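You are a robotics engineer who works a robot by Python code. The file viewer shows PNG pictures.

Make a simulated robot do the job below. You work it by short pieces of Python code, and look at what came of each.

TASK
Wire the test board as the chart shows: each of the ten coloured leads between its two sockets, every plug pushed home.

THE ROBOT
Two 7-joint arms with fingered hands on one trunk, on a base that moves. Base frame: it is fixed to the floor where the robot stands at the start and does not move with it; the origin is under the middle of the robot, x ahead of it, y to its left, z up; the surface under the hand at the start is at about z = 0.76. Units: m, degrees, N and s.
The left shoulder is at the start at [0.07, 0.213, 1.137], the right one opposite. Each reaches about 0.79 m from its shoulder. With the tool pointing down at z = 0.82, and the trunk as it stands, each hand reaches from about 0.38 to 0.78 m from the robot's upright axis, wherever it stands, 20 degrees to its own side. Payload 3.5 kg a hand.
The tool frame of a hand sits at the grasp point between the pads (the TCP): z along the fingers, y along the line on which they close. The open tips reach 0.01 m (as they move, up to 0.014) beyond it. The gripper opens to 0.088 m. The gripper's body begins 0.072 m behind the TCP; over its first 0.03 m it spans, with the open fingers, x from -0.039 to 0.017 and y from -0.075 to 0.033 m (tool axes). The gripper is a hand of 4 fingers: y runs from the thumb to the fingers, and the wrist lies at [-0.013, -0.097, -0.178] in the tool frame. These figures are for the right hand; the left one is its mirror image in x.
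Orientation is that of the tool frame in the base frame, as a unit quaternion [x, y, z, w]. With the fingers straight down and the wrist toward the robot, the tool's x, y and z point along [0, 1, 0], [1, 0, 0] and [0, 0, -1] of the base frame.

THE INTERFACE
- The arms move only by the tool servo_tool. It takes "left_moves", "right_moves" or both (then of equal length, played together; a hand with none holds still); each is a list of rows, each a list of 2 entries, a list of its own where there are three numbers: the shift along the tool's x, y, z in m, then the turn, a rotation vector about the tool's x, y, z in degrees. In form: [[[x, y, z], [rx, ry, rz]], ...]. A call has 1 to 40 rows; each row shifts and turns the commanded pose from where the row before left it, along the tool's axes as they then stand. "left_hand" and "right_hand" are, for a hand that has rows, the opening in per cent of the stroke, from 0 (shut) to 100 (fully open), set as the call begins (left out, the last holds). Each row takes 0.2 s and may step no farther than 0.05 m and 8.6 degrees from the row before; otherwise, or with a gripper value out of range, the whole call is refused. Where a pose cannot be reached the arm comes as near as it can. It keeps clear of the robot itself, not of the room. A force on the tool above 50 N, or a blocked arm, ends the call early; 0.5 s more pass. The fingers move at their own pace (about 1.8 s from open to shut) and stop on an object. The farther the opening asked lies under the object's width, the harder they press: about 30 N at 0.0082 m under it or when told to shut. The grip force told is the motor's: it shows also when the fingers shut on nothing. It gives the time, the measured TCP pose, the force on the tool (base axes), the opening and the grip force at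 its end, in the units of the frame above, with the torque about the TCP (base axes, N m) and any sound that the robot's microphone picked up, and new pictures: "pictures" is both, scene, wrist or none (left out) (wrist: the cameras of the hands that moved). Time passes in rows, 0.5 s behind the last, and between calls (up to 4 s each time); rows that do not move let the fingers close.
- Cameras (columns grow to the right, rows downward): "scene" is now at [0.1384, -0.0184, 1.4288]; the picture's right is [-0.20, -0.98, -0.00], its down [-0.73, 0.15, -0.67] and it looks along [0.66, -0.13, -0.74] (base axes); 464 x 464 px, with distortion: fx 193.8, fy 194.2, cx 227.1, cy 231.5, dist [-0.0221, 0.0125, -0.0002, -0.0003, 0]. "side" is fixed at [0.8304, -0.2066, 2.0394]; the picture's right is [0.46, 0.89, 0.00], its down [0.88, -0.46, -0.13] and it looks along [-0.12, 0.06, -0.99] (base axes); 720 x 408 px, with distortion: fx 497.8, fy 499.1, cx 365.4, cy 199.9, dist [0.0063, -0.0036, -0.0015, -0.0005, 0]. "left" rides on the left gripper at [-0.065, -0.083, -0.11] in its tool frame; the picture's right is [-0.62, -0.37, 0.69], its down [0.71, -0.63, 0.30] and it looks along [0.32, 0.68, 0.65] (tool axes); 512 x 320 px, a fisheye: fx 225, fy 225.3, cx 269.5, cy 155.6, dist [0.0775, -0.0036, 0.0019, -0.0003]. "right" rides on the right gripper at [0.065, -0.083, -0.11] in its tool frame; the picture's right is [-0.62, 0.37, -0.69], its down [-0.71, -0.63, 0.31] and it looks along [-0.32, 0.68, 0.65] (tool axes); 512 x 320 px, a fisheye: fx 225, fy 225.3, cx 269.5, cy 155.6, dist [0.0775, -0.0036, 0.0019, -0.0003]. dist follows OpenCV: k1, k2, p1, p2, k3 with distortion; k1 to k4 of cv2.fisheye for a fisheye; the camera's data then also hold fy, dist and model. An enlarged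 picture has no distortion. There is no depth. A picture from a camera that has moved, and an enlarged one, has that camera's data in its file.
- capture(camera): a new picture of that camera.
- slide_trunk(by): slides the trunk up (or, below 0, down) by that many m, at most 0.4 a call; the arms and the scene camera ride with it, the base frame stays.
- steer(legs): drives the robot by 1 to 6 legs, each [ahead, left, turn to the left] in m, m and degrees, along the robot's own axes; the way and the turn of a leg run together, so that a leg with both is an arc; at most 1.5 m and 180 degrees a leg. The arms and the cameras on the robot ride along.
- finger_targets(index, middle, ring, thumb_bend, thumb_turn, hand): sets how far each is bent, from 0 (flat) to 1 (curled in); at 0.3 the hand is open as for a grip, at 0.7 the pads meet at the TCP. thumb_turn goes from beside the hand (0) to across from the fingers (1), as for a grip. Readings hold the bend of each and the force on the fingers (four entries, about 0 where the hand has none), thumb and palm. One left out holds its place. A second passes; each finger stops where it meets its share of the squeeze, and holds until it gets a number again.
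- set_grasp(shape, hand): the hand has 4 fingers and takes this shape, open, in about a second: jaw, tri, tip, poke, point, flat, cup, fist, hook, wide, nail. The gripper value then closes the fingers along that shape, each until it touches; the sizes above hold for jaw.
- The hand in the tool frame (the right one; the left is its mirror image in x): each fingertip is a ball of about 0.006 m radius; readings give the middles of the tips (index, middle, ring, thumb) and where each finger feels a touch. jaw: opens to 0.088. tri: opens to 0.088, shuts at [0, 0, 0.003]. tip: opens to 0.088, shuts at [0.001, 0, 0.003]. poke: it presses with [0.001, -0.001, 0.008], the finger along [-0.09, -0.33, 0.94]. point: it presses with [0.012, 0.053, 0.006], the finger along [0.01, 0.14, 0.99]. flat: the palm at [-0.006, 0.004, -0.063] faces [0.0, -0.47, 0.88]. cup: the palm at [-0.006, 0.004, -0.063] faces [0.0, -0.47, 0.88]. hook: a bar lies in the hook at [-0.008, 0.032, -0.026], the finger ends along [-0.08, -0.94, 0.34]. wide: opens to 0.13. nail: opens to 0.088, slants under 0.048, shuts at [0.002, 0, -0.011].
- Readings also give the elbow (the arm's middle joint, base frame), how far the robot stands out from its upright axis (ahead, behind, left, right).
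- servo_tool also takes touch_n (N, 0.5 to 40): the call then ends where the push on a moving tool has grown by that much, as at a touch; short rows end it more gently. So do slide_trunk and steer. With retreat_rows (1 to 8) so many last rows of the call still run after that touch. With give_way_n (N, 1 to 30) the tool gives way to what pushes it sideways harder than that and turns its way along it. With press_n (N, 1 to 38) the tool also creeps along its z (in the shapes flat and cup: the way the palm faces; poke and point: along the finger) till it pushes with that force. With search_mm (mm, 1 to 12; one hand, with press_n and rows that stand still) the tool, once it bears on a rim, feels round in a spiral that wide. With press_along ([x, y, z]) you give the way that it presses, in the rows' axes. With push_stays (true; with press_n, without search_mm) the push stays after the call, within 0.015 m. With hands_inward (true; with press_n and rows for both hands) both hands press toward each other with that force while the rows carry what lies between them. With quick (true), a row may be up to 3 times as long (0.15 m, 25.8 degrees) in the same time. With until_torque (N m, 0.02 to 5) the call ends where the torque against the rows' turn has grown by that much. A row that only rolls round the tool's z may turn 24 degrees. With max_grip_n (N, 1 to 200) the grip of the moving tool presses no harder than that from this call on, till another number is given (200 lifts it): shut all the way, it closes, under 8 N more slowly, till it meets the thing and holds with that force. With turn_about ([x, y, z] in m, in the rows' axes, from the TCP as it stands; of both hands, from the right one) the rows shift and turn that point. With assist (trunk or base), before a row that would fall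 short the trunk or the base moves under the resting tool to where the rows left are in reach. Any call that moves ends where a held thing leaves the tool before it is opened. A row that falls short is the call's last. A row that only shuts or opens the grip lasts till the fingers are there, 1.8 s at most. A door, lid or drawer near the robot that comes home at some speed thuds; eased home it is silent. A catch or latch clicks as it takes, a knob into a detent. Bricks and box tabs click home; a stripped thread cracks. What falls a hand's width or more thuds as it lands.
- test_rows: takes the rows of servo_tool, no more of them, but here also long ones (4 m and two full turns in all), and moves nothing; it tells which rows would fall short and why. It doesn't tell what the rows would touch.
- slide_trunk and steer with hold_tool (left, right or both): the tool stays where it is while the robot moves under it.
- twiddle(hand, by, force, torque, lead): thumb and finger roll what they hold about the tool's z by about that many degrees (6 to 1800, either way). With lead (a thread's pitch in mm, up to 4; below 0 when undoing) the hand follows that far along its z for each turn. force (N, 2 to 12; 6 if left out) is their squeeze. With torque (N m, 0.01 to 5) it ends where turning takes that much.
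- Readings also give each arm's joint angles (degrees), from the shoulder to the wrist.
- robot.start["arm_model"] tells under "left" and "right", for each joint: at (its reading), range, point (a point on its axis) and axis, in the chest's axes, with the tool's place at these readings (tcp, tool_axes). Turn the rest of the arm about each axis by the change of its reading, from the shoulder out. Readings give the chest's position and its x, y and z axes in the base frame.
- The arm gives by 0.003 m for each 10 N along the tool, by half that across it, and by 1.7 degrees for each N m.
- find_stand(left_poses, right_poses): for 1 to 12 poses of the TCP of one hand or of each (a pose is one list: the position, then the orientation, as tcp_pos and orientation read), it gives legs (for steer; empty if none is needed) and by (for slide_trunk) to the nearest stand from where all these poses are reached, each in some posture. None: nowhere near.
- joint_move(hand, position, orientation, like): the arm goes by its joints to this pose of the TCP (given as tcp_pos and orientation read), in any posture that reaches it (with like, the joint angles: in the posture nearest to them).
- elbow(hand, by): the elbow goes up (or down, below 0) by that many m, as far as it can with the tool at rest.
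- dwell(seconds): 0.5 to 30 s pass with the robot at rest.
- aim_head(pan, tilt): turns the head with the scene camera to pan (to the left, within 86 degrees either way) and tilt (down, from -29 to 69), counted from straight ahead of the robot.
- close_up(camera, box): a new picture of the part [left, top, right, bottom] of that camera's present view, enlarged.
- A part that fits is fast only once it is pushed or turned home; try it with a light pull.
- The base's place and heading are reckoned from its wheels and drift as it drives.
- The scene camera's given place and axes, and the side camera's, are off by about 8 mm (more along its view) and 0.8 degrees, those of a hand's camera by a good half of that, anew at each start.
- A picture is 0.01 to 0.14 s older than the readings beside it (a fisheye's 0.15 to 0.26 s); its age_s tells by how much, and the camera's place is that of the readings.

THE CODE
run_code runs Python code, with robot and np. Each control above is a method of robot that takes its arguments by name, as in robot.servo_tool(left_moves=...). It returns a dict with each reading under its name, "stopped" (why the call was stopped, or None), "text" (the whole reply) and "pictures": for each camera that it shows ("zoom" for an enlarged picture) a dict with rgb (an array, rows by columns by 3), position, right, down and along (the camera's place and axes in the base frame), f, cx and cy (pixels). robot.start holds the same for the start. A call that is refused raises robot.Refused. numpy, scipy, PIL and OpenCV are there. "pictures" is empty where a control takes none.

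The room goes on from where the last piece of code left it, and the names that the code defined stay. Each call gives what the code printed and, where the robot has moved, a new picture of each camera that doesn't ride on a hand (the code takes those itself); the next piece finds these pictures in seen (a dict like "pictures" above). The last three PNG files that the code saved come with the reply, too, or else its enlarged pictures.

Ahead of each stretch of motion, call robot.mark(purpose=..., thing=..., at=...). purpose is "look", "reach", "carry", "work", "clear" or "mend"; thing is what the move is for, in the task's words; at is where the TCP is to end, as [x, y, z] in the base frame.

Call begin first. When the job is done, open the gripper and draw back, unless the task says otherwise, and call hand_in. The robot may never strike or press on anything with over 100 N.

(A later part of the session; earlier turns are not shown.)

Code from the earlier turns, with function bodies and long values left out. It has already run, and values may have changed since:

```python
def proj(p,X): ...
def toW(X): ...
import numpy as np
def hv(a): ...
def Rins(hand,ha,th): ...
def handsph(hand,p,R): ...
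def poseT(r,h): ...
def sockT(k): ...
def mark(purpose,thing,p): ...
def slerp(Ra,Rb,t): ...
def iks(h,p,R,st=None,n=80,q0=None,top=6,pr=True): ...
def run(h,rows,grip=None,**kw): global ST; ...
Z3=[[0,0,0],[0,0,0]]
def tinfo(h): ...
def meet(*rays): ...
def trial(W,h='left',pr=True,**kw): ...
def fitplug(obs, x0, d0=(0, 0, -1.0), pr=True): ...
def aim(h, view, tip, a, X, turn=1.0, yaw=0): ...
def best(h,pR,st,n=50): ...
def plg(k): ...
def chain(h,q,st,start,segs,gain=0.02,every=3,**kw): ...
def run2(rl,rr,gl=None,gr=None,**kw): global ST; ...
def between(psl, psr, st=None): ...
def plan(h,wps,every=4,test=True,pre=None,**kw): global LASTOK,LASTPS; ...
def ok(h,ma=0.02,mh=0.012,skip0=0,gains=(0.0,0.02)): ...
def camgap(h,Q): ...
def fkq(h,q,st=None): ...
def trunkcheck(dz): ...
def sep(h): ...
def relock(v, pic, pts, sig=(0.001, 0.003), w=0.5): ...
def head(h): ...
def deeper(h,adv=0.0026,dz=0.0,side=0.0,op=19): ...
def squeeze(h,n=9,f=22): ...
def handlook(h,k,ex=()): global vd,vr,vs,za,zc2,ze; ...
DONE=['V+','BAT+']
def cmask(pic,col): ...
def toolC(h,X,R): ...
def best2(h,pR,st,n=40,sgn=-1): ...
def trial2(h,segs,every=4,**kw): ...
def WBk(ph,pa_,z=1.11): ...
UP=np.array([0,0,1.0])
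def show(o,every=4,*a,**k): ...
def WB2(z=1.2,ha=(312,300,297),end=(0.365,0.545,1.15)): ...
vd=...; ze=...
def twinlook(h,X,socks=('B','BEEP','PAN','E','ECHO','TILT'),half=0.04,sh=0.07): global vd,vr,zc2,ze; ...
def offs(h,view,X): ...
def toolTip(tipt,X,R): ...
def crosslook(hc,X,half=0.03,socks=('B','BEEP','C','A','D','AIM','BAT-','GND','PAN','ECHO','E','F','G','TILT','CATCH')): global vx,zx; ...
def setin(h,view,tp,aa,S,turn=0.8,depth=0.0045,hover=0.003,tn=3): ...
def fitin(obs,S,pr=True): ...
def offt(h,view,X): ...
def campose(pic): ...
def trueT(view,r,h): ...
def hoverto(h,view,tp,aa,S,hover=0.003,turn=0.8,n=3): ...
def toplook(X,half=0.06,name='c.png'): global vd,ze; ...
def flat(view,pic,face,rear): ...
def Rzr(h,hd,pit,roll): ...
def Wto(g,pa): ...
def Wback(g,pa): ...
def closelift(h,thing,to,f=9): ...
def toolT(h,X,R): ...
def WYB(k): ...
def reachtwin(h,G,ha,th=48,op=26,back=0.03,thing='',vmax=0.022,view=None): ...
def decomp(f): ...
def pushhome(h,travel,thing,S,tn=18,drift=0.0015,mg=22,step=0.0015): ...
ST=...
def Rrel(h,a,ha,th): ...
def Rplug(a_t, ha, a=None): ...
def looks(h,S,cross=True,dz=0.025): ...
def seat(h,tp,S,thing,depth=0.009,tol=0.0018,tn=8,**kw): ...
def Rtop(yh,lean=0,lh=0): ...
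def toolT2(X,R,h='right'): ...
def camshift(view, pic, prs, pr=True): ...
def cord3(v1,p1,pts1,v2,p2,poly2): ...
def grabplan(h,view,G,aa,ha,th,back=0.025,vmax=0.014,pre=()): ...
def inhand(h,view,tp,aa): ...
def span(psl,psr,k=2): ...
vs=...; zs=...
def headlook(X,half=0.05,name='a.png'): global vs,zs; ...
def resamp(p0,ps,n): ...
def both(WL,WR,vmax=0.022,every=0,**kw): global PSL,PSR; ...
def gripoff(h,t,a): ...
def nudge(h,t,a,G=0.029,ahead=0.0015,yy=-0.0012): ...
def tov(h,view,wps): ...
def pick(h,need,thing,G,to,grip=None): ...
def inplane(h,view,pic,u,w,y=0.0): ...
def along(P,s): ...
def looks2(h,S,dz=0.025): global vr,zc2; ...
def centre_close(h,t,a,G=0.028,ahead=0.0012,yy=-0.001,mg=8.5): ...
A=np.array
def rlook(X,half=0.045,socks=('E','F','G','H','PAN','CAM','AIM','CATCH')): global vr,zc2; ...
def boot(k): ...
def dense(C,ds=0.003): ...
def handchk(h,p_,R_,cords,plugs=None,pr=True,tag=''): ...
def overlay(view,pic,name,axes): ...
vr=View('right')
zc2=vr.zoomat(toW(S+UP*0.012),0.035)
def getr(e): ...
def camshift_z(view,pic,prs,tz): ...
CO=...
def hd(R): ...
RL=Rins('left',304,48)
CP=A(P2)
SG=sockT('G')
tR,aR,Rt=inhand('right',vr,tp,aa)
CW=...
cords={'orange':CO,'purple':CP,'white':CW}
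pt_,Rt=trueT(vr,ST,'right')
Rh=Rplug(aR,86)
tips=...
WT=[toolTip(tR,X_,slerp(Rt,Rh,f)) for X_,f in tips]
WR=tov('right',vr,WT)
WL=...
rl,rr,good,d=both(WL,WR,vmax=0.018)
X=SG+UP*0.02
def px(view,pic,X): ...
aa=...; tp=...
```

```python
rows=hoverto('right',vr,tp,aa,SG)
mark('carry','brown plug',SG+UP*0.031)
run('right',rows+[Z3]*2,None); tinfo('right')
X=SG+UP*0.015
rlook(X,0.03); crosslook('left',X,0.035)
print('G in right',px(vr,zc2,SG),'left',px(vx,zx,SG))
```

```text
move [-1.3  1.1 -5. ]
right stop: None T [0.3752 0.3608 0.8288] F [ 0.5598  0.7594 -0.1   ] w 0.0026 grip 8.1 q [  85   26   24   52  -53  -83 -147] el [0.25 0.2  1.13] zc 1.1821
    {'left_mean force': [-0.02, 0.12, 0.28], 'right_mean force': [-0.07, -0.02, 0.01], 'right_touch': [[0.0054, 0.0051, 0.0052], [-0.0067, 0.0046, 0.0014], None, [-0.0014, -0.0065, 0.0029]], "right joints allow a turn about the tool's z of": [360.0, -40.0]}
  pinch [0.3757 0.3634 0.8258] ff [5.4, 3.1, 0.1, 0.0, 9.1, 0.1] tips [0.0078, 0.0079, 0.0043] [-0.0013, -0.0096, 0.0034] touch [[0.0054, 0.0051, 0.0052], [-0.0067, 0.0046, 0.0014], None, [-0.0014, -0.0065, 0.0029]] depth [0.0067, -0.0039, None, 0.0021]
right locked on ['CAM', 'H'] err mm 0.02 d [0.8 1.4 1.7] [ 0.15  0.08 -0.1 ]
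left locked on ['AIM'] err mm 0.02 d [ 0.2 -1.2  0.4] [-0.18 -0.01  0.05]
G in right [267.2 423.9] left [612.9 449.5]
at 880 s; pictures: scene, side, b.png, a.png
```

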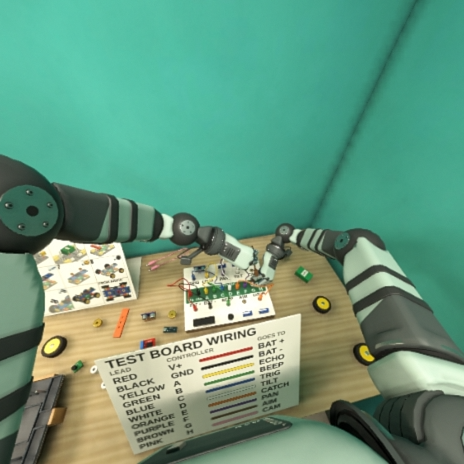

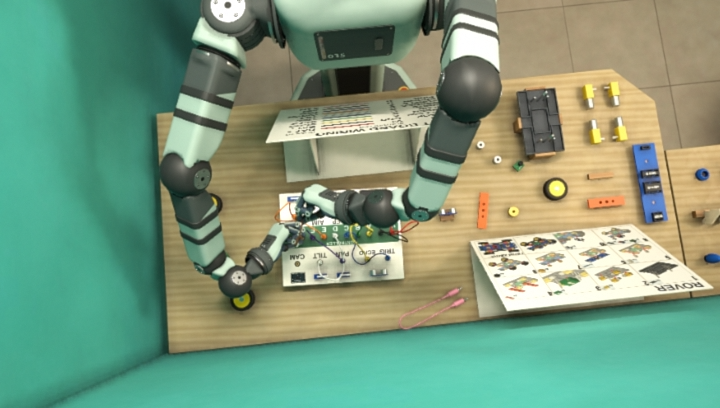

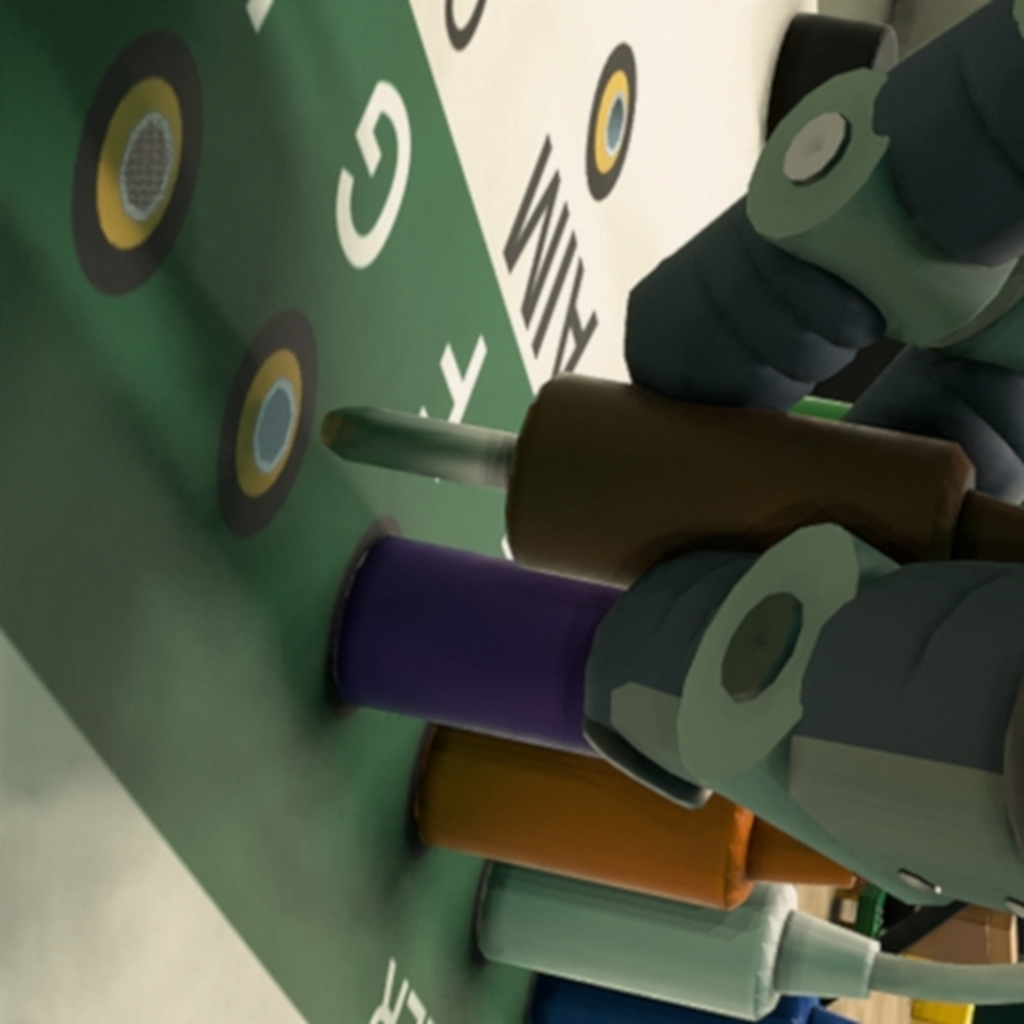

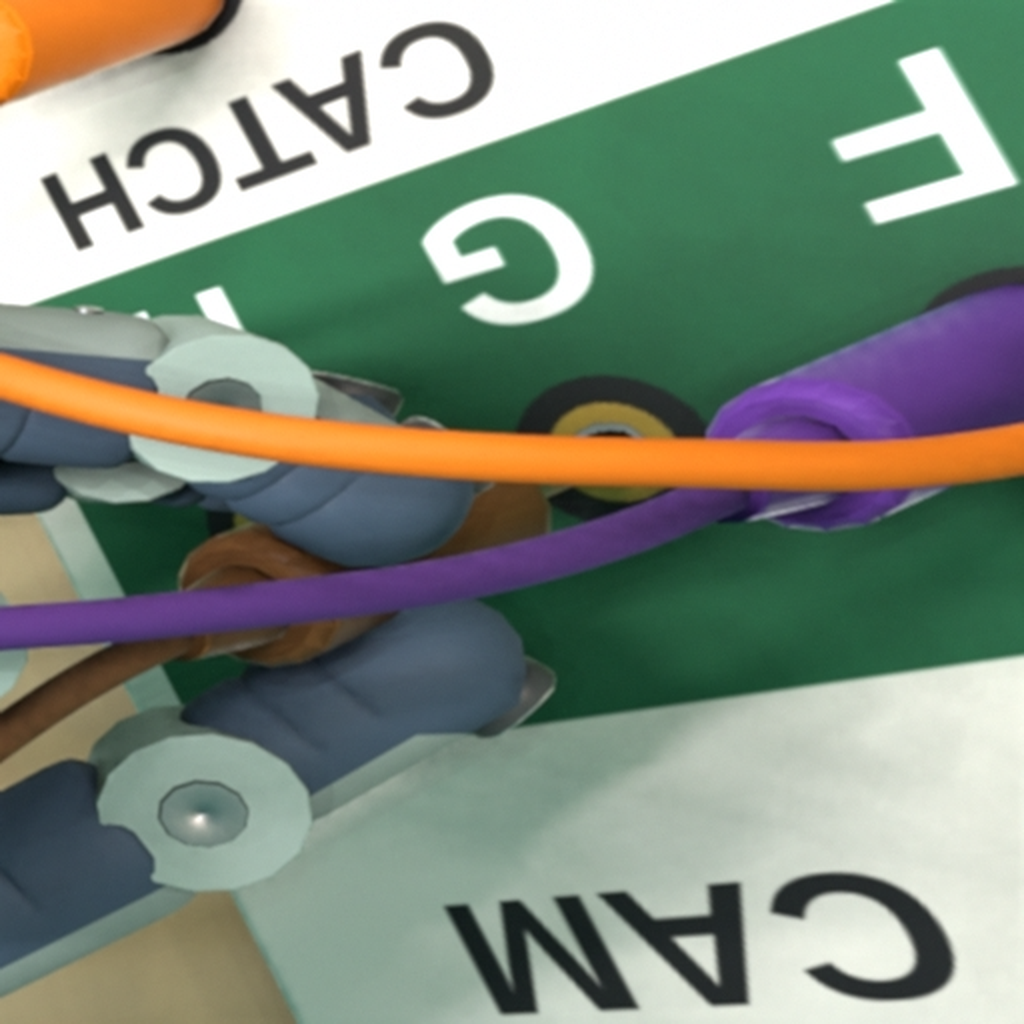

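```python
relock(vr,zc2,{'G':(268,423),'H':(139,163),'AIM':(612,121)})
pt_,Rt=trueT(vr,ST,'right'); tq=pt_+Rt@A([0.0194,-0.0044,0.0205]); print('by hand',(SG-tq)*1000)
tp,aa=fitplug([(vr,zc2,'tip',322,430),(vr,zc2,'face',540,470),(vx,zx,'rear',260,597),(vx,zx,'face',474,520)],tq)
print((SG-tp)*1000); inhand('right',vr,tp,aa)
overlay(vx,zx,'a.png',[(tp,aa,(255,0,0))])
```

```text
relock right [0.9 1.8 2. ] [-0.03  0.12 -0.12] {'G': [0.4, -0.3], 'H': [0.4, 0.8], 'AIM': [-0.7, 0.2]}
by hand [ 0.3683 -0.3384 -4.07  ]
plug tip [0.377  0.3601 0.8015] dir [ 0.022 -0.046 -0.999] tilt 2.9 heading -65 max res mm 0.51
[-0.4631  0.9134 -3.9951]
in tool [ 0.0201 -0.0055  0.0198] [ 0.6743 -0.1647  0.7198] th 44.0
at 880 s; pictures: a.png
```

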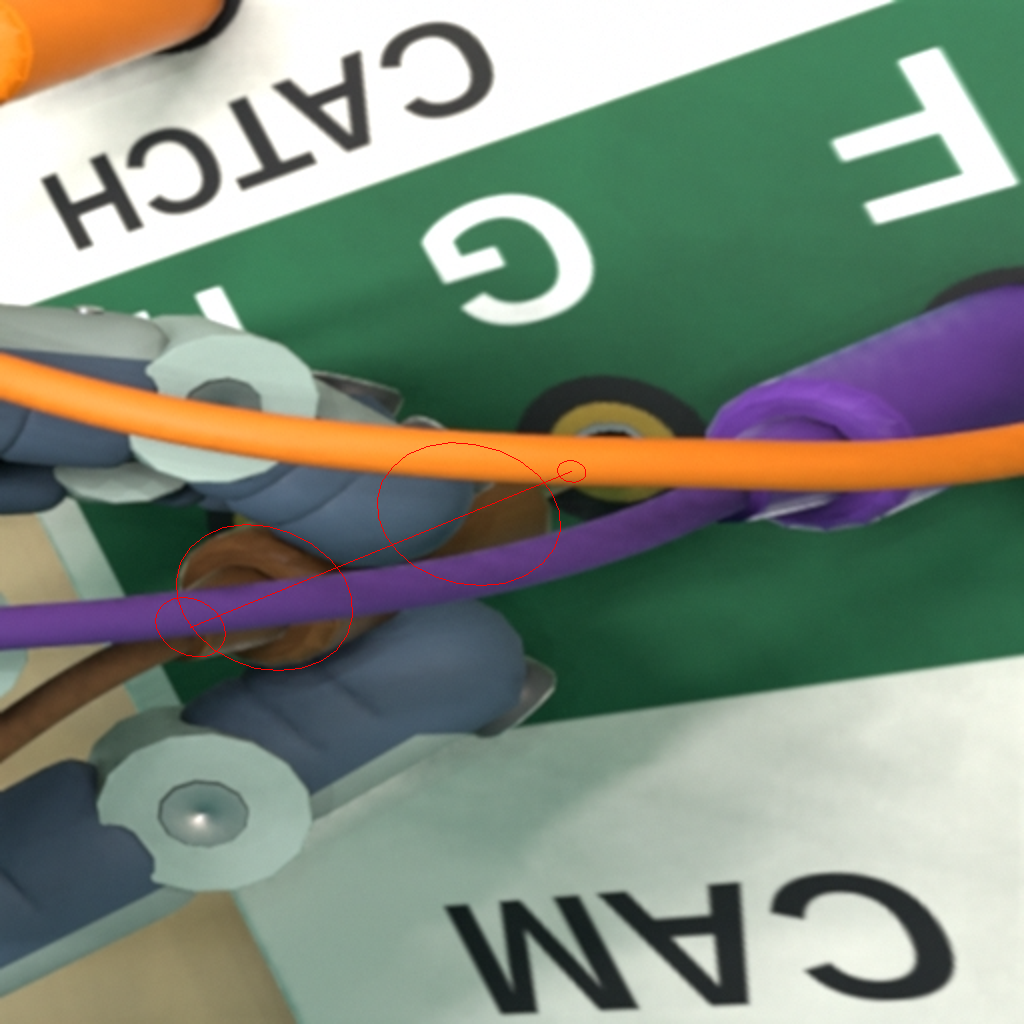

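```python
tm=(tp+tq)/2
seat('right',tm,SG,'brown plug',depth=0.010,tol=0.0022)
print(ST['stopped'],ST.get('heard'))
rlook(SG+UP*0.012,0.03)
```

```text
offset mm [-0.   0.3 -4. ]
right stop: None T [0.3753 0.3601 0.8182] F [-1.2262 -0.1628  4.3   ] w 0.0026 grip 8.7 q [  82   26   27   49  -51  -84 -148] el [0.24 0.2  1.12] zc 1.1829
    {'right_touch': [[0.0064, 0.0045, 0.005], [-0.0061, 0.0055, 0.0011], None, [-0.0012, -0.0064, 0.0037]], "right joints allow a turn about the tool's z of": [360.0, -40.0]}
  pinch [0.3757 0.3627 0.8152] ff [6.5, 3.6, 0.1, 0.0, 9.0, 0.0] tips [0.0078, 0.0079, 0.0043] [-0.0013, -0.0096, 0.0034] touch [[0.0064, 0.0045, 0.005], [-0.0061, 0.0055, 0.0011], None, [-0.0012, -0.0064, 0.0037]] depth [0.0073, -0.0039, None, 0.0028]
None None
right locked on ['CAM'] err mm 0.01 d [-0.1  0.6  1.9] [ 0.1  -0.03  0.02]
at 882 s; pictures: scene, side, b.png
```

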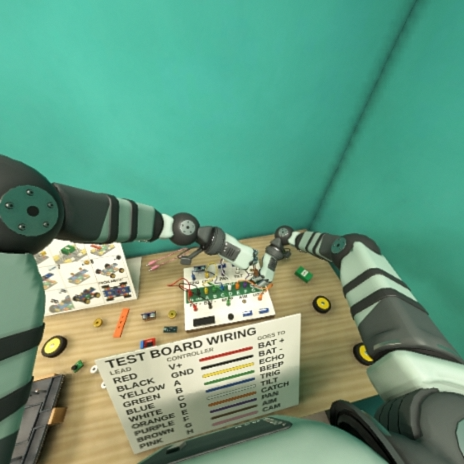

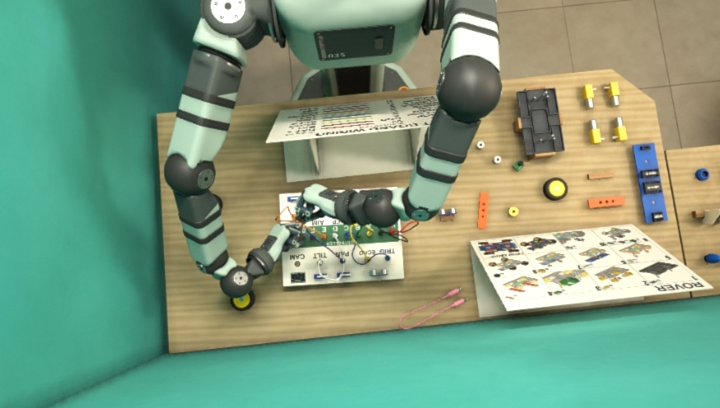

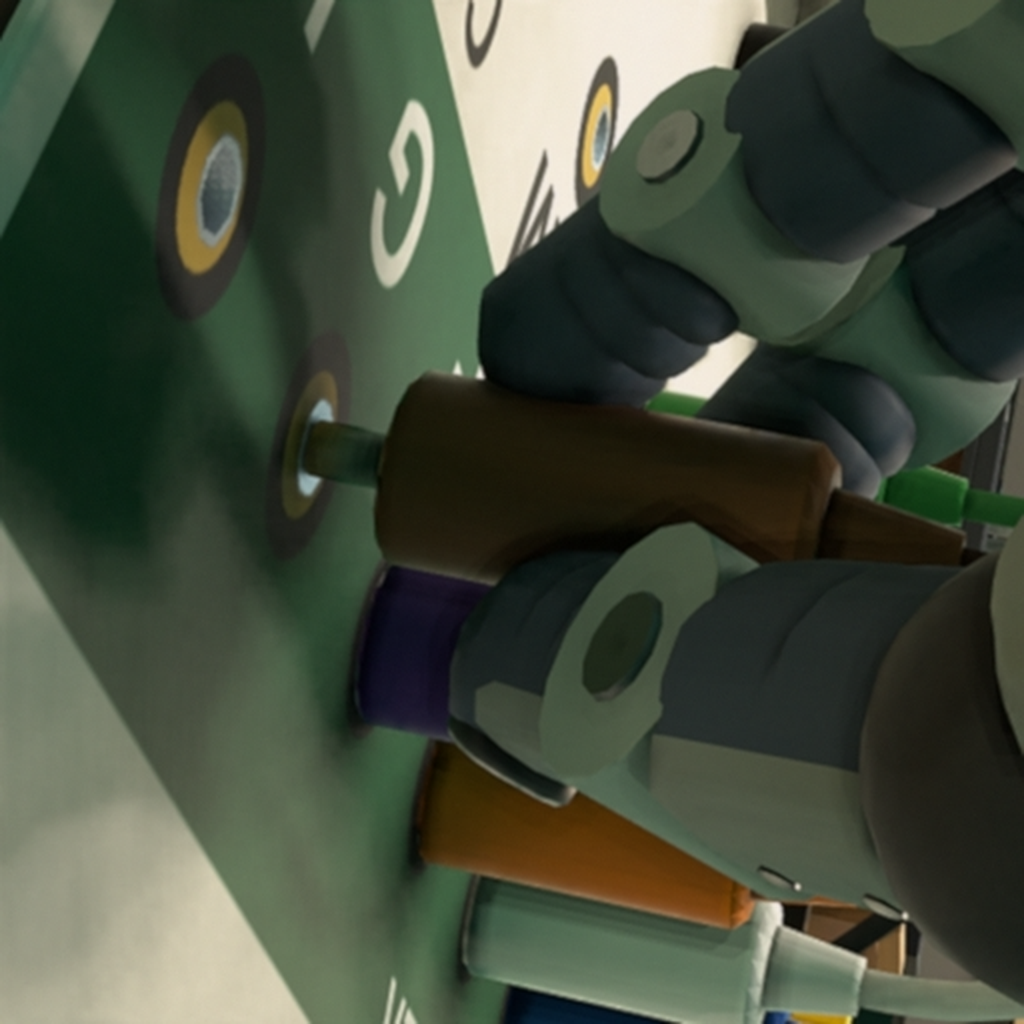

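```python
pushhome('right',0.012,'brown plug',SG,tn=13,drift=0,mg=14)
rlook(SG+UP*0.012,0.03)
X=A([0.332,0.38,0.95]); headlook(X,0.06,'c.png'); crosslook('left',X,0.06)
```

```text
right stop: None T [0.3759 0.3604 0.8101] F [-1.0596 -0.312  14.1   ] w 0.0011 grip 13.3 q [  80   26   28   47  -50  -85 -150] el [0.24 0.2  1.11] zc 1.1818
    {'right_touch': [[0.007, 0.0054, 0.0054], [-0.0059, 0.005, 0.0014], None, [-0.0028, -0.0049, 0.0022]], "right joints allow a turn about the tool's z of": [360.0, -40.0], 'heard': 'snap'}
HEARD snap
  pinch [0.3764 0.363  0.8071] ff [13.7, 7.0, 0.0, 0.0, 14.9, 0.1] tips [0.0066, 0.0067, 0.0044] [-0.0046, -0.009, 0.0021] touch [[0.007, 0.0054, 0.0054], [-0.0059, 0.005, 0.0014], None, [-0.0028, -0.0049, 0.0022]] depth [0.0079, -0.0034, None, 0.0004]
right locked on ['CAM'] err mm 0.01 d [-0.3  0.4  0.9] [ 0.06 -0.01  0.03]
scene locked on ['AIM', 'CAM'] err mm 0.07 d [-0.1  0.   0.1] [-0.01  0.01 -0.03]
left locked on ['AIM'] err mm 0.02 d [-0.3 -1.2  0.6] [-0.2   0.06  0.02]
at 884 s; pictures: scene, side, b.png, c.png, a.png
```

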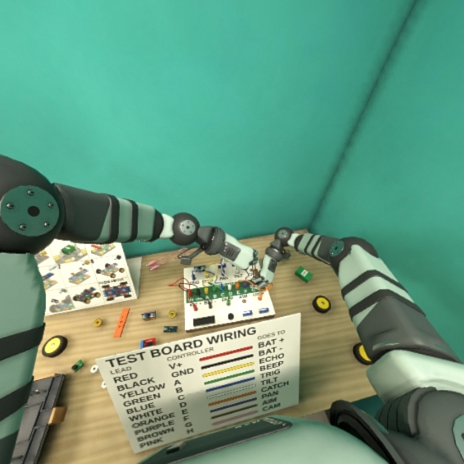

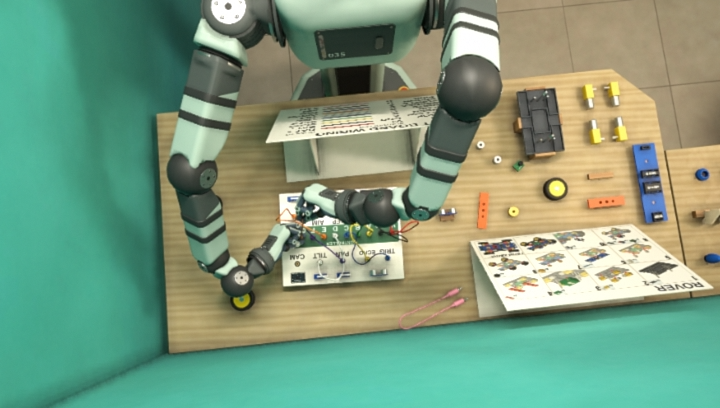

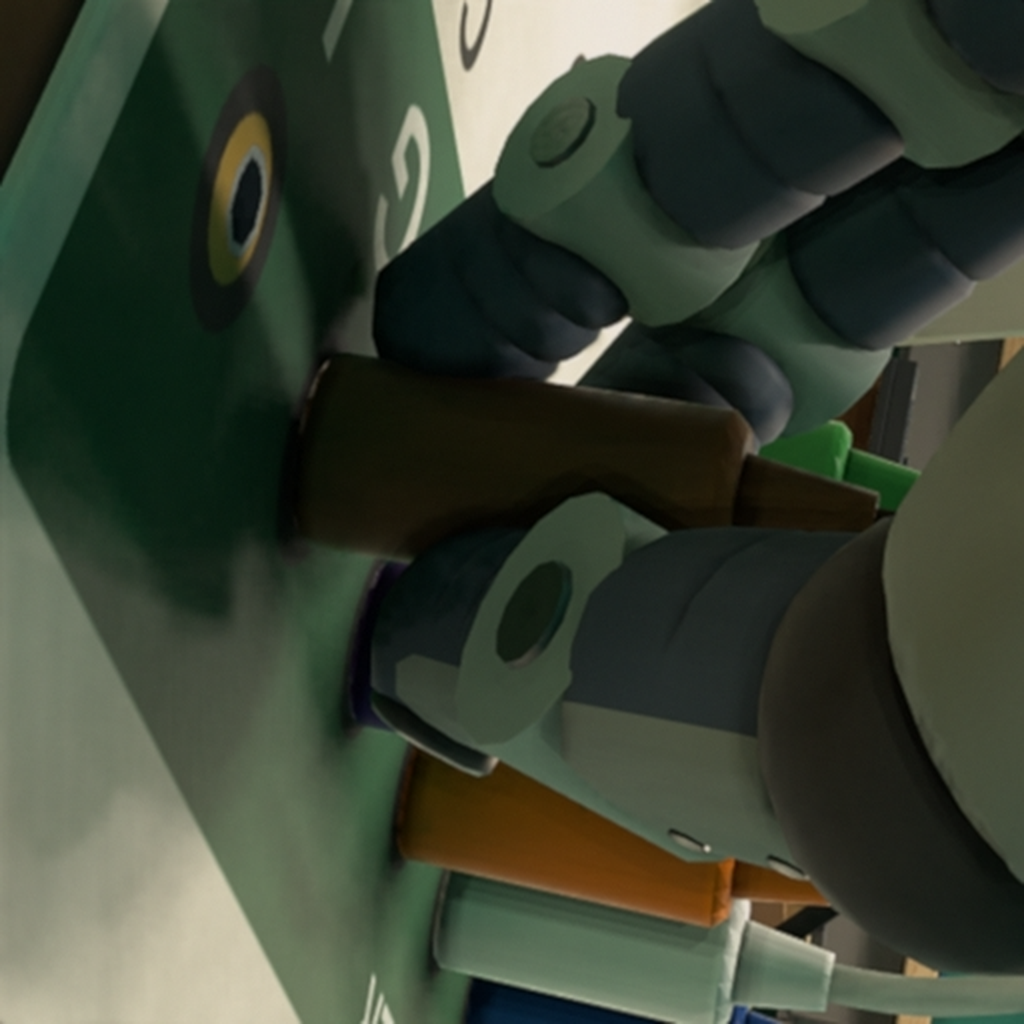

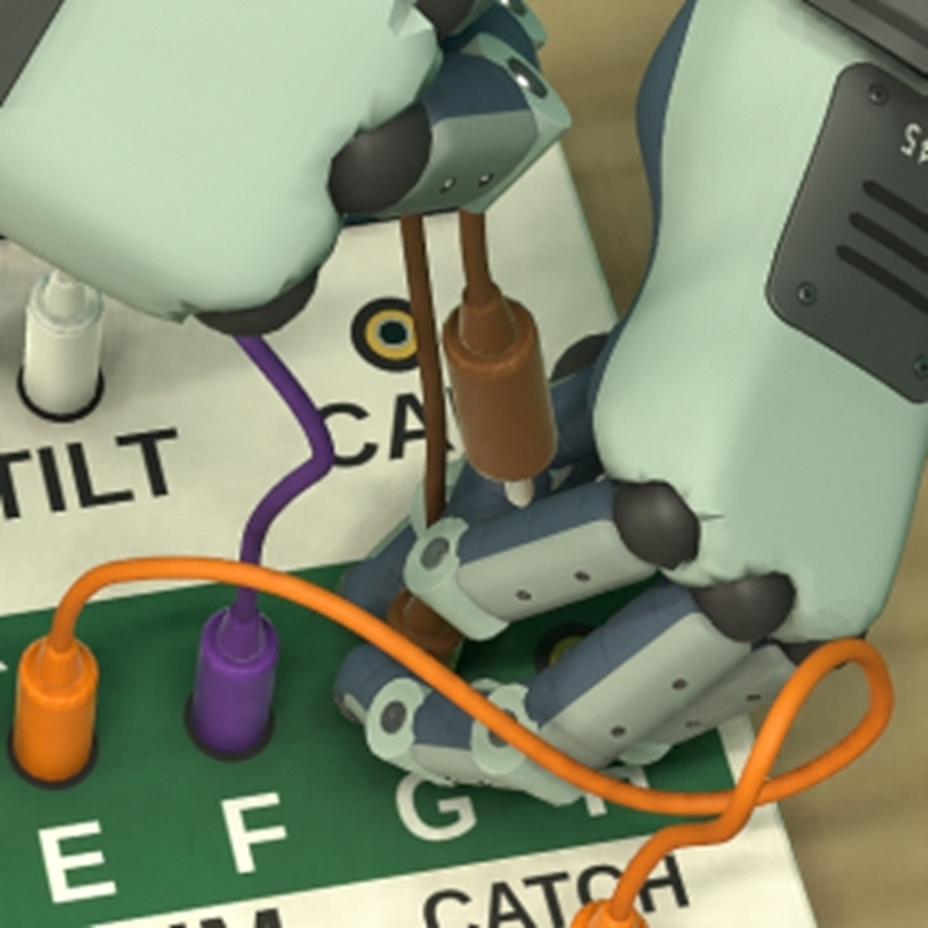

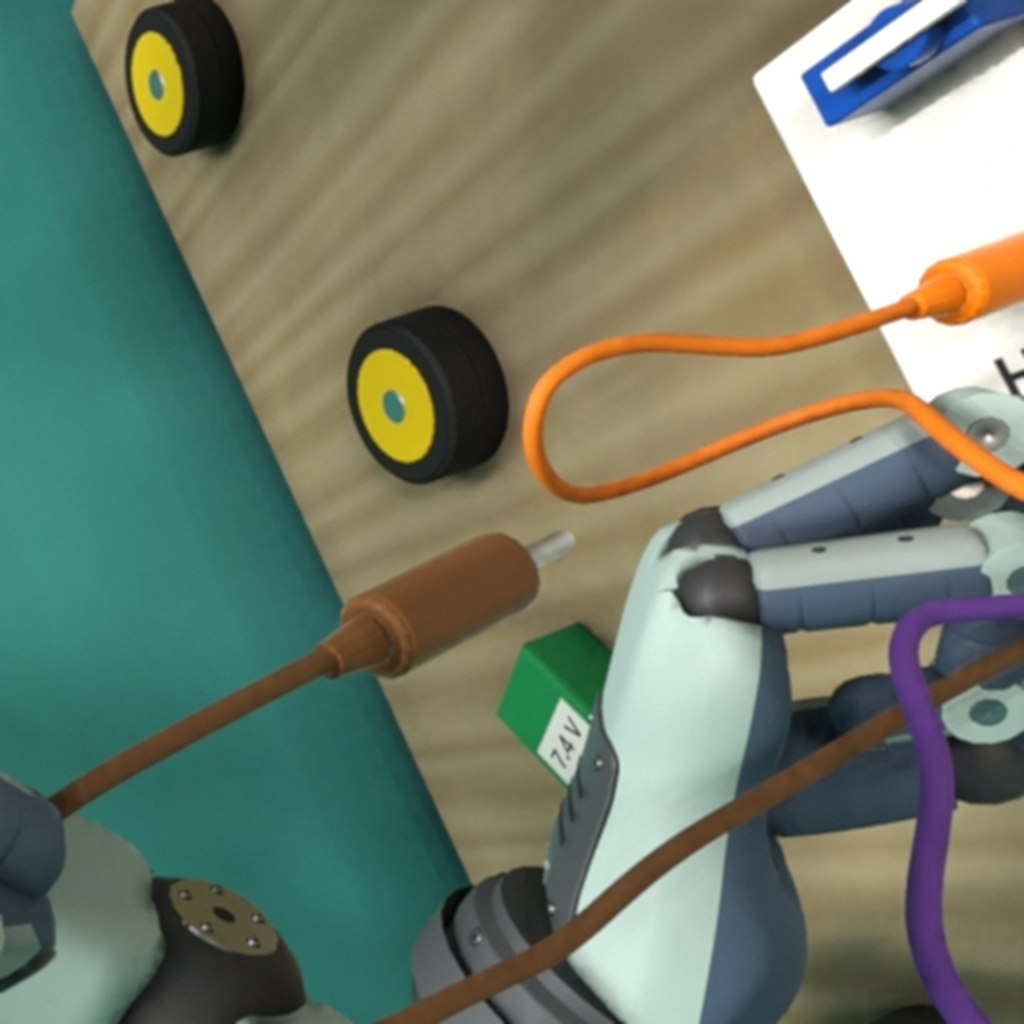

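```python
DONE.append('G')
tp,aa=fitplug([(vs,zs,'tip',521,503),(vs,zs,'boot',481,292),(vs,zs,'rear',490,338),(vx,zx,'tip',573,538),(vx,zx,'boot',330,658),(vx,zx,'rear',378,634)],A([0.332,0.38,0.93]))
SA=sockT('AIM')
CG=A([[0.326,0.461,0.835],[0.318,0.461,0.87],[0.298,0.46,0.90],[0.295,0.475,0.92],[0.31,0.50,0.91],[0.345,0.51,0.88],[0.375,0.502,0.84]])
cords={'orange':CO,'purple':CP,'green':CG}
for ha in (10,20,30,40,50,60,70):
  for th in (45,):
    R=Rins('right',ha,th); p,_=toolT('right',SA+UP*0.0145,R)
    handchk('right',p,R,cords,tag='AIM ha %d th %d:'%(ha,th))
    iks('right',p,R,top=1)
```

```text
plug tip [0.3387 0.3695 0.9273] dir [-0.087 -0.188 -0.978] tilt 11.9 heading -115 max res mm 0.74
AIM ha 10 th 45: 
  ik [  98   12  -12  119  -70   24 -157] jm 14 cl 0.045 chart self 0.09 [0.27 0.25 1.2 ]
AIM ha 20 th 45: CATCH 13 | orange 1 at [0.304 0.337 0.89 ] (tool [-0.026 -0.057 -0.082]) len 0
  ik [ 100   13  -13  114  -68   12 -158] jm 14 cl 0.069 chart self 0.09 [0.27 0.24 1.2 ]
AIM ha 30 th 45: CATCH 8 | orange -9 at [0.307 0.334 0.894] (tool [-0.023 -0.054 -0.09 ]) len 42
  ik [ 100   11  -15  108  -69    2 -157] jm 15 cl 0.079 plugs self 0.09 [0.27 0.25 1.21]
AIM ha 40 th 45: CATCH 6 | orange -17 at [0.311 0.331 0.896] (tool [-0.019 -0.049 -0.097]) len 93
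  ik [  99    9  -18  102  -71   -7 -156] jm 13 cl 0.079 plugs self 0.08 [0.27 0.26 1.2 ]
AIM ha 50 th 45: CATCH 7 | orange -25 at [0.32  0.324 0.902] (tool [-0.018 -0.049 -0.106]) len 111
  ik [ 40  53 123  97  60 -22 147] jm 24 cl 0.068 wallR self 0.15 [0.12 0.1  1.04]
AIM ha 60 th 45: CATCH 12 | orange -33 at [0.33  0.318 0.905] (tool [-0.015 -0.049 -0.114]) len 117
  ik [ 66  52  87  92  47 -37 146] jm 26 cl 0.073 wallR self 0.15 [0.17 0.1  1.1 ]
AIM ha 70 th 45: orange -29 at [0.346 0.312 0.907] (tool [-0.011 -0.052 -0.121]) len 150
  ik [ 71  45  83  84  56 -44 135] jm 28 cl 0.079 plugs self 0.14 [0.2  0.13 1.11]
at 884 s; pictures: none, as the robot has not moved
```

```python
p,R=poseT(ST,'right')
Rg,n=Rrel('right',aa,32,54); Gp=tp-aa*0.028
print(hd(Rg),hd(R))
pg=toolT('right',Gp-n*0.022+UP*0.002,Rg)[0]
W=[(p-hv(86)*0.022+UP*0.010,R),(A([0.398,0.305,0.85]),R),(A([0.405,0.283,0.91]),slerp(R,Rg,0.2)),(A([0.372,0.285,0.968]),slerp(R,Rg,0.55)),(A([0.318,0.325,0.975]),slerp(R,Rg,0.92)),(pg,Rg)]
CB=A([[0.377,0.361,0.83],[0.385,0.357,0.88],[0.395,0.36,0.93],[0.385,0.38,0.98],[0.375,0.395,1.02]])
cords={'orange':CO,'purple':CP,'green':CG,'brown':CB}
for (p_,R_) in W: handchk('right',p_,R_,cords,tag=str(np.round(p_,3)))
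rows=plan('right',W,pre=[(p+UP*0.003,R)]*3,vmax=0.028,every=2); good=ok('right',skip0=5); d=between([poseT(ST,'left')],LASTPS); print(good,d)
```

```text
zh 25 dip 46 yh 122 zh 86 dip 48 yh 168
[0.374 0.338 0.82 ] G 4 | orange -9 at [0.361 0.311 0.894] (tool [-0.026  0.016 -0.074]) len 27
[0.398 0.305 0.85 ] 
[0.405 0.283 0.91 ] 
[0.372 0.285 0.968] 
[0.318 0.325 0.975] 
[0.32  0.363 0.962] 
gain 0.0 arm 0.072 chart @2 hand -0.003 plugs @0 maxerr 0.000 end q [ 135   11  -26  128  -62  -13 -156]
   0 [0.376 0.36  0.813] q [  79   26   29   46  -51  -86 -149] e 0.000 arm 0.071 chart hand -0.003 plugs self 0.10
   2 [0.376 0.36  0.813] q [  79   25   29   45  -52  -86 -148] e 0.000 arm 0.070 chart hand -0.003 plugs self 0.10
   4 [0.375 0.335 0.822] q [  80   29   30   45  -52  -90 -148] e 0.000 arm 0.078 chart hand 0.019 plugs self 0.11
   6 [0.399 0.301 0.856] q [  80   31   39   39  -42 -101 -153] e 0.000 arm 0.084 chart hand 0.051 plugs self 0.11
   8 [0.405 0.284 0.9  ] q [  91   37   31   50  -49  -93 -144] e 0.000 arm 0.104 wallR hand 0.072 plugs self 0.13
   10 [0.396 0.283 0.941] q [ 109   38    9   68  -59  -75 -138] e 0.000 arm 0.087 wallR hand 0.112 plugs self 0.13
   12 [0.37  0.285 0.968] q [ 127   32  -12   90  -57  -56 -146] e 0.000 arm 0.089 wallR hand 0.134 wallR self 0.12
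   14 [0.335 0.301 0.974] q [ 137   26  -24  111  -54  -39 -155] e 0.000 arm 0.112 wallR hand 0.094 chart self 0.11
   16 [0.318 0.338 0.972] q [ 141   21  -24  126  -52  -22 -158] e 0.000 arm 0.134 chart hand 0.066 chart self 0.09
   18 [0.32  0.363 0.962] q [ 139   19  -20  128  -50  -15 -157] e 0.000 arm 0.110 chart hand 0.063 gus self 0.09
   18 [0.32  0.363 0.962] q [ 139   19  -20  128  -50  -15 -157] e 0.000 arm 0.110 chart hand 0.063 gus self 0.09
gain 0.02 arm 0.070 chart @2 hand -0.003 plugs @0 maxerr 0.000 end q [ 139   19  -20  128  -50  -15 -157]
19 rows: every row is in reach
arms apart 0.026 @18
True 0.026111278891167777
at 884 s; pictures: scene, side
```

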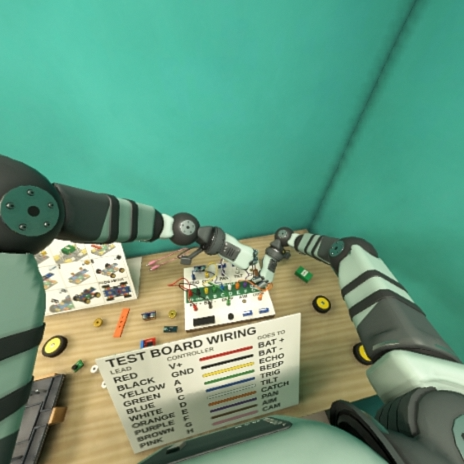

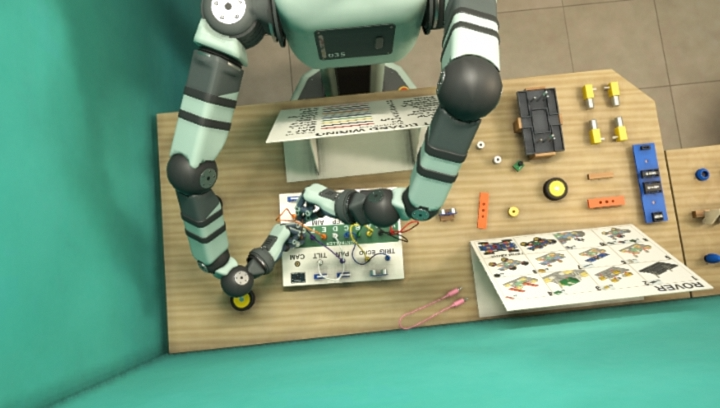

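```python
pl,Rl=poseT(ST,'left')
def hgap(pr,Rr,pl,Rl):
    X1,r1=handsph('right',pr[None],Rr[None]); X2,r2=handsph('left',pl[None],Rl[None])
    D=np.linalg.norm(X1[0][:,None]-X2[0][None],axis=2)-r1[:,None]-r2[None]
    i,j=np.unravel_index(D.argmin(),D.shape)
    return round(D.min(),4),np.round(Rr.T@(X1[0][i]-pr),3),r1[i],np.round(Rl.T@(X2[0][j]-pl),3),r2[j]
for ha in (32,42,52,62):
    Rg,n=Rrel('right',aa,ha,54); pg=toolT('right',Gp+n*0.003,Rg)[0]
    print(ha,hgap(pg,Rg,pl,Rl)); handchk('right',pg,Rg,cords)
```

```text
32 (np.float64(0.009), array([-0.026,  0.018, -0.07 ]), np.float64(0.012), array([-0.001,  0.022, -0.012]), np.float64(0.007))
 
42 (np.float64(0.0107), array([-0.026,  0.018, -0.07 ]), np.float64(0.012), array([-0.001,  0.022, -0.012]), np.float64(0.007))
 
52 (np.float64(0.0134), array([-0.026,  0.018, -0.07 ]), np.float64(0.012), array([-0.001,  0.022, -0.012]), np.float64(0.007))
 
62 (np.float64(0.0167), array([-0.026,  0.018, -0.07 ]), np.float64(0.012), array([-0.001,  0.022, -0.012]), np.float64(0.007))
at 884 s; pictures: none, as the robot has not moved
```

```python
Rg,n=Rrel('right',aa,48,55)
pg=toolT('right',Gp-n*0.02+UP*0.001,Rg)[0]
W=[(p-hv(86)*0.022+UP*0.010,R),(A([0.398,0.305,0.85]),R),(A([0.405,0.283,0.91]),slerp(R,Rg,0.25)),(A([0.372,0.288,0.962]),slerp(R,Rg,0.6)),(A([0.33,0.325,0.968]),slerp(R,Rg,0.95)),(pg,Rg)]
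for (p_,R_) in W: handchk('right',p_,R_,cords,tag=str(np.round(p_,3)))
rows=plan('right',W,pre=[(p+UP*0.003,R)]*3,vmax=0.026); good=ok('right',skip0=5); d=between([poseT(ST,'left')],LASTPS); print(good,d)
if good and d>0.02:
    mark('clear','brown plug',W[1][0])
    run('right',rows[:6],25); print(ST['stopped'])
    if not ST['stopped']:
        mark('reach','brown plug (twin)',Gp)
        run('right',rows[6:]+[Z3]*2,28); tinfo('right')
        rlook(Gp,0.045); crosslook('left',Gp,0.045); headlook(Gp,0.05,'c.png')
```

```text
[0.374 0.338 0.82 ] G 4 | orange -9 at [0.361 0.311 0.894] (tool [-0.026  0.016 -0.074]) len 27
[0.398 0.305 0.85 ] 
[0.405 0.283 0.91 ] 
[0.372 0.288 0.962] 
[0.33  0.325 0.968] 
[0.326 0.359 0.961] 
gain 0.0 arm 0.072 chart @2 hand -0.003 plugs @0 maxerr 0.000 end q [ 130   13  -25  114  -67  -30 -154]
   0 [0.376 0.36  0.813] q [  79   26   29   46  -51  -86 -149] e 0.000 arm 0.071 chart hand -0.003 plugs self 0.10
   4 [0.374 0.337 0.821] q [  80   28   30   45  -52  -89 -148] e 0.000 arm 0.078 chart hand 0.018 plugs self 0.11
   8 [0.404 0.286 0.892] q [  88   36   35   47  -47  -96 -147] e 0.000 arm 0.109 wallR hand 0.065 plugs self 0.13
   12 [0.369 0.289 0.963] q [ 122   33   -8   84  -60  -63 -145] e 0.000 arm 0.089 wallR hand 0.133 plugs self 0.12
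   16 [0.326 0.353 0.963] q [ 134   21  -19  114  -55  -35 -157] e 0.000 arm 0.153 wallR hand 0.081 chart self 0.09
   17 [0.326 0.359 0.961] q [ 133   20  -18  115  -54  -34 -157] e 0.000 arm 0.151 chart hand 0.079 gus self 0.09
gain 0.02 arm 0.070 chart @2 hand -0.003 plugs @0 maxerr 0.000 end q [ 133   20  -18  115  -54  -34 -157]
18 rows: every row is in reach
arms apart 0.029 @17
True 0.029054018137274505
right stop: None T [0.3865 0.3176 0.8274] F [-0.4611  0.893  -1.    ] w 0.0245 grip 0.0 q [  80   30   33   43  -46  -94 -152] el [0.23 0.18 1.11] zc 1.1819
    {"right joints allow a turn about the tool's z of": [320.0, -30.0]}
None
right stop: None T [0.3239 0.3601 0.9538] F [0.1317 0.4823 1.2   ] w 0.0257 grip 0.0 q [ 131   17  -21  115  -60  -32 -157] el [0.21 0.23 1.35] zc 1.1819
    {'left_mean force': [-0.04, -0.11, -0.01], 'right_mean force': [0.17, 0.15, 0.05], "right joints allow a turn about the tool's z of": [130.0, -30.0]}
  pinch [0.3261 0.3618 0.9509] ff [0.0, 0.0, 0.0, 0.1, 0.0, 0.1] tips [0.0071, 0.0192, 0.0034] [-0.0006, -0.0192, 0.0015] touch None depth None
right locked on ['H', 'CAM'] err mm 0.04 d [0.9 0.2 0.6] [ 0.05 -0.09 -0.1 ]
left locked on ['AIM'] err mm 0.02 d [-0.4 -0.9  0.5] [-0.15  0.06  0.01]
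scene locked on ['AIM', 'CAM'] err mm 0.06 d [-0.1  0.   0.1] [-0.01  0.01 -0.01]
at 889 s; pictures: scene, side, b.png, a.png, c.png
```

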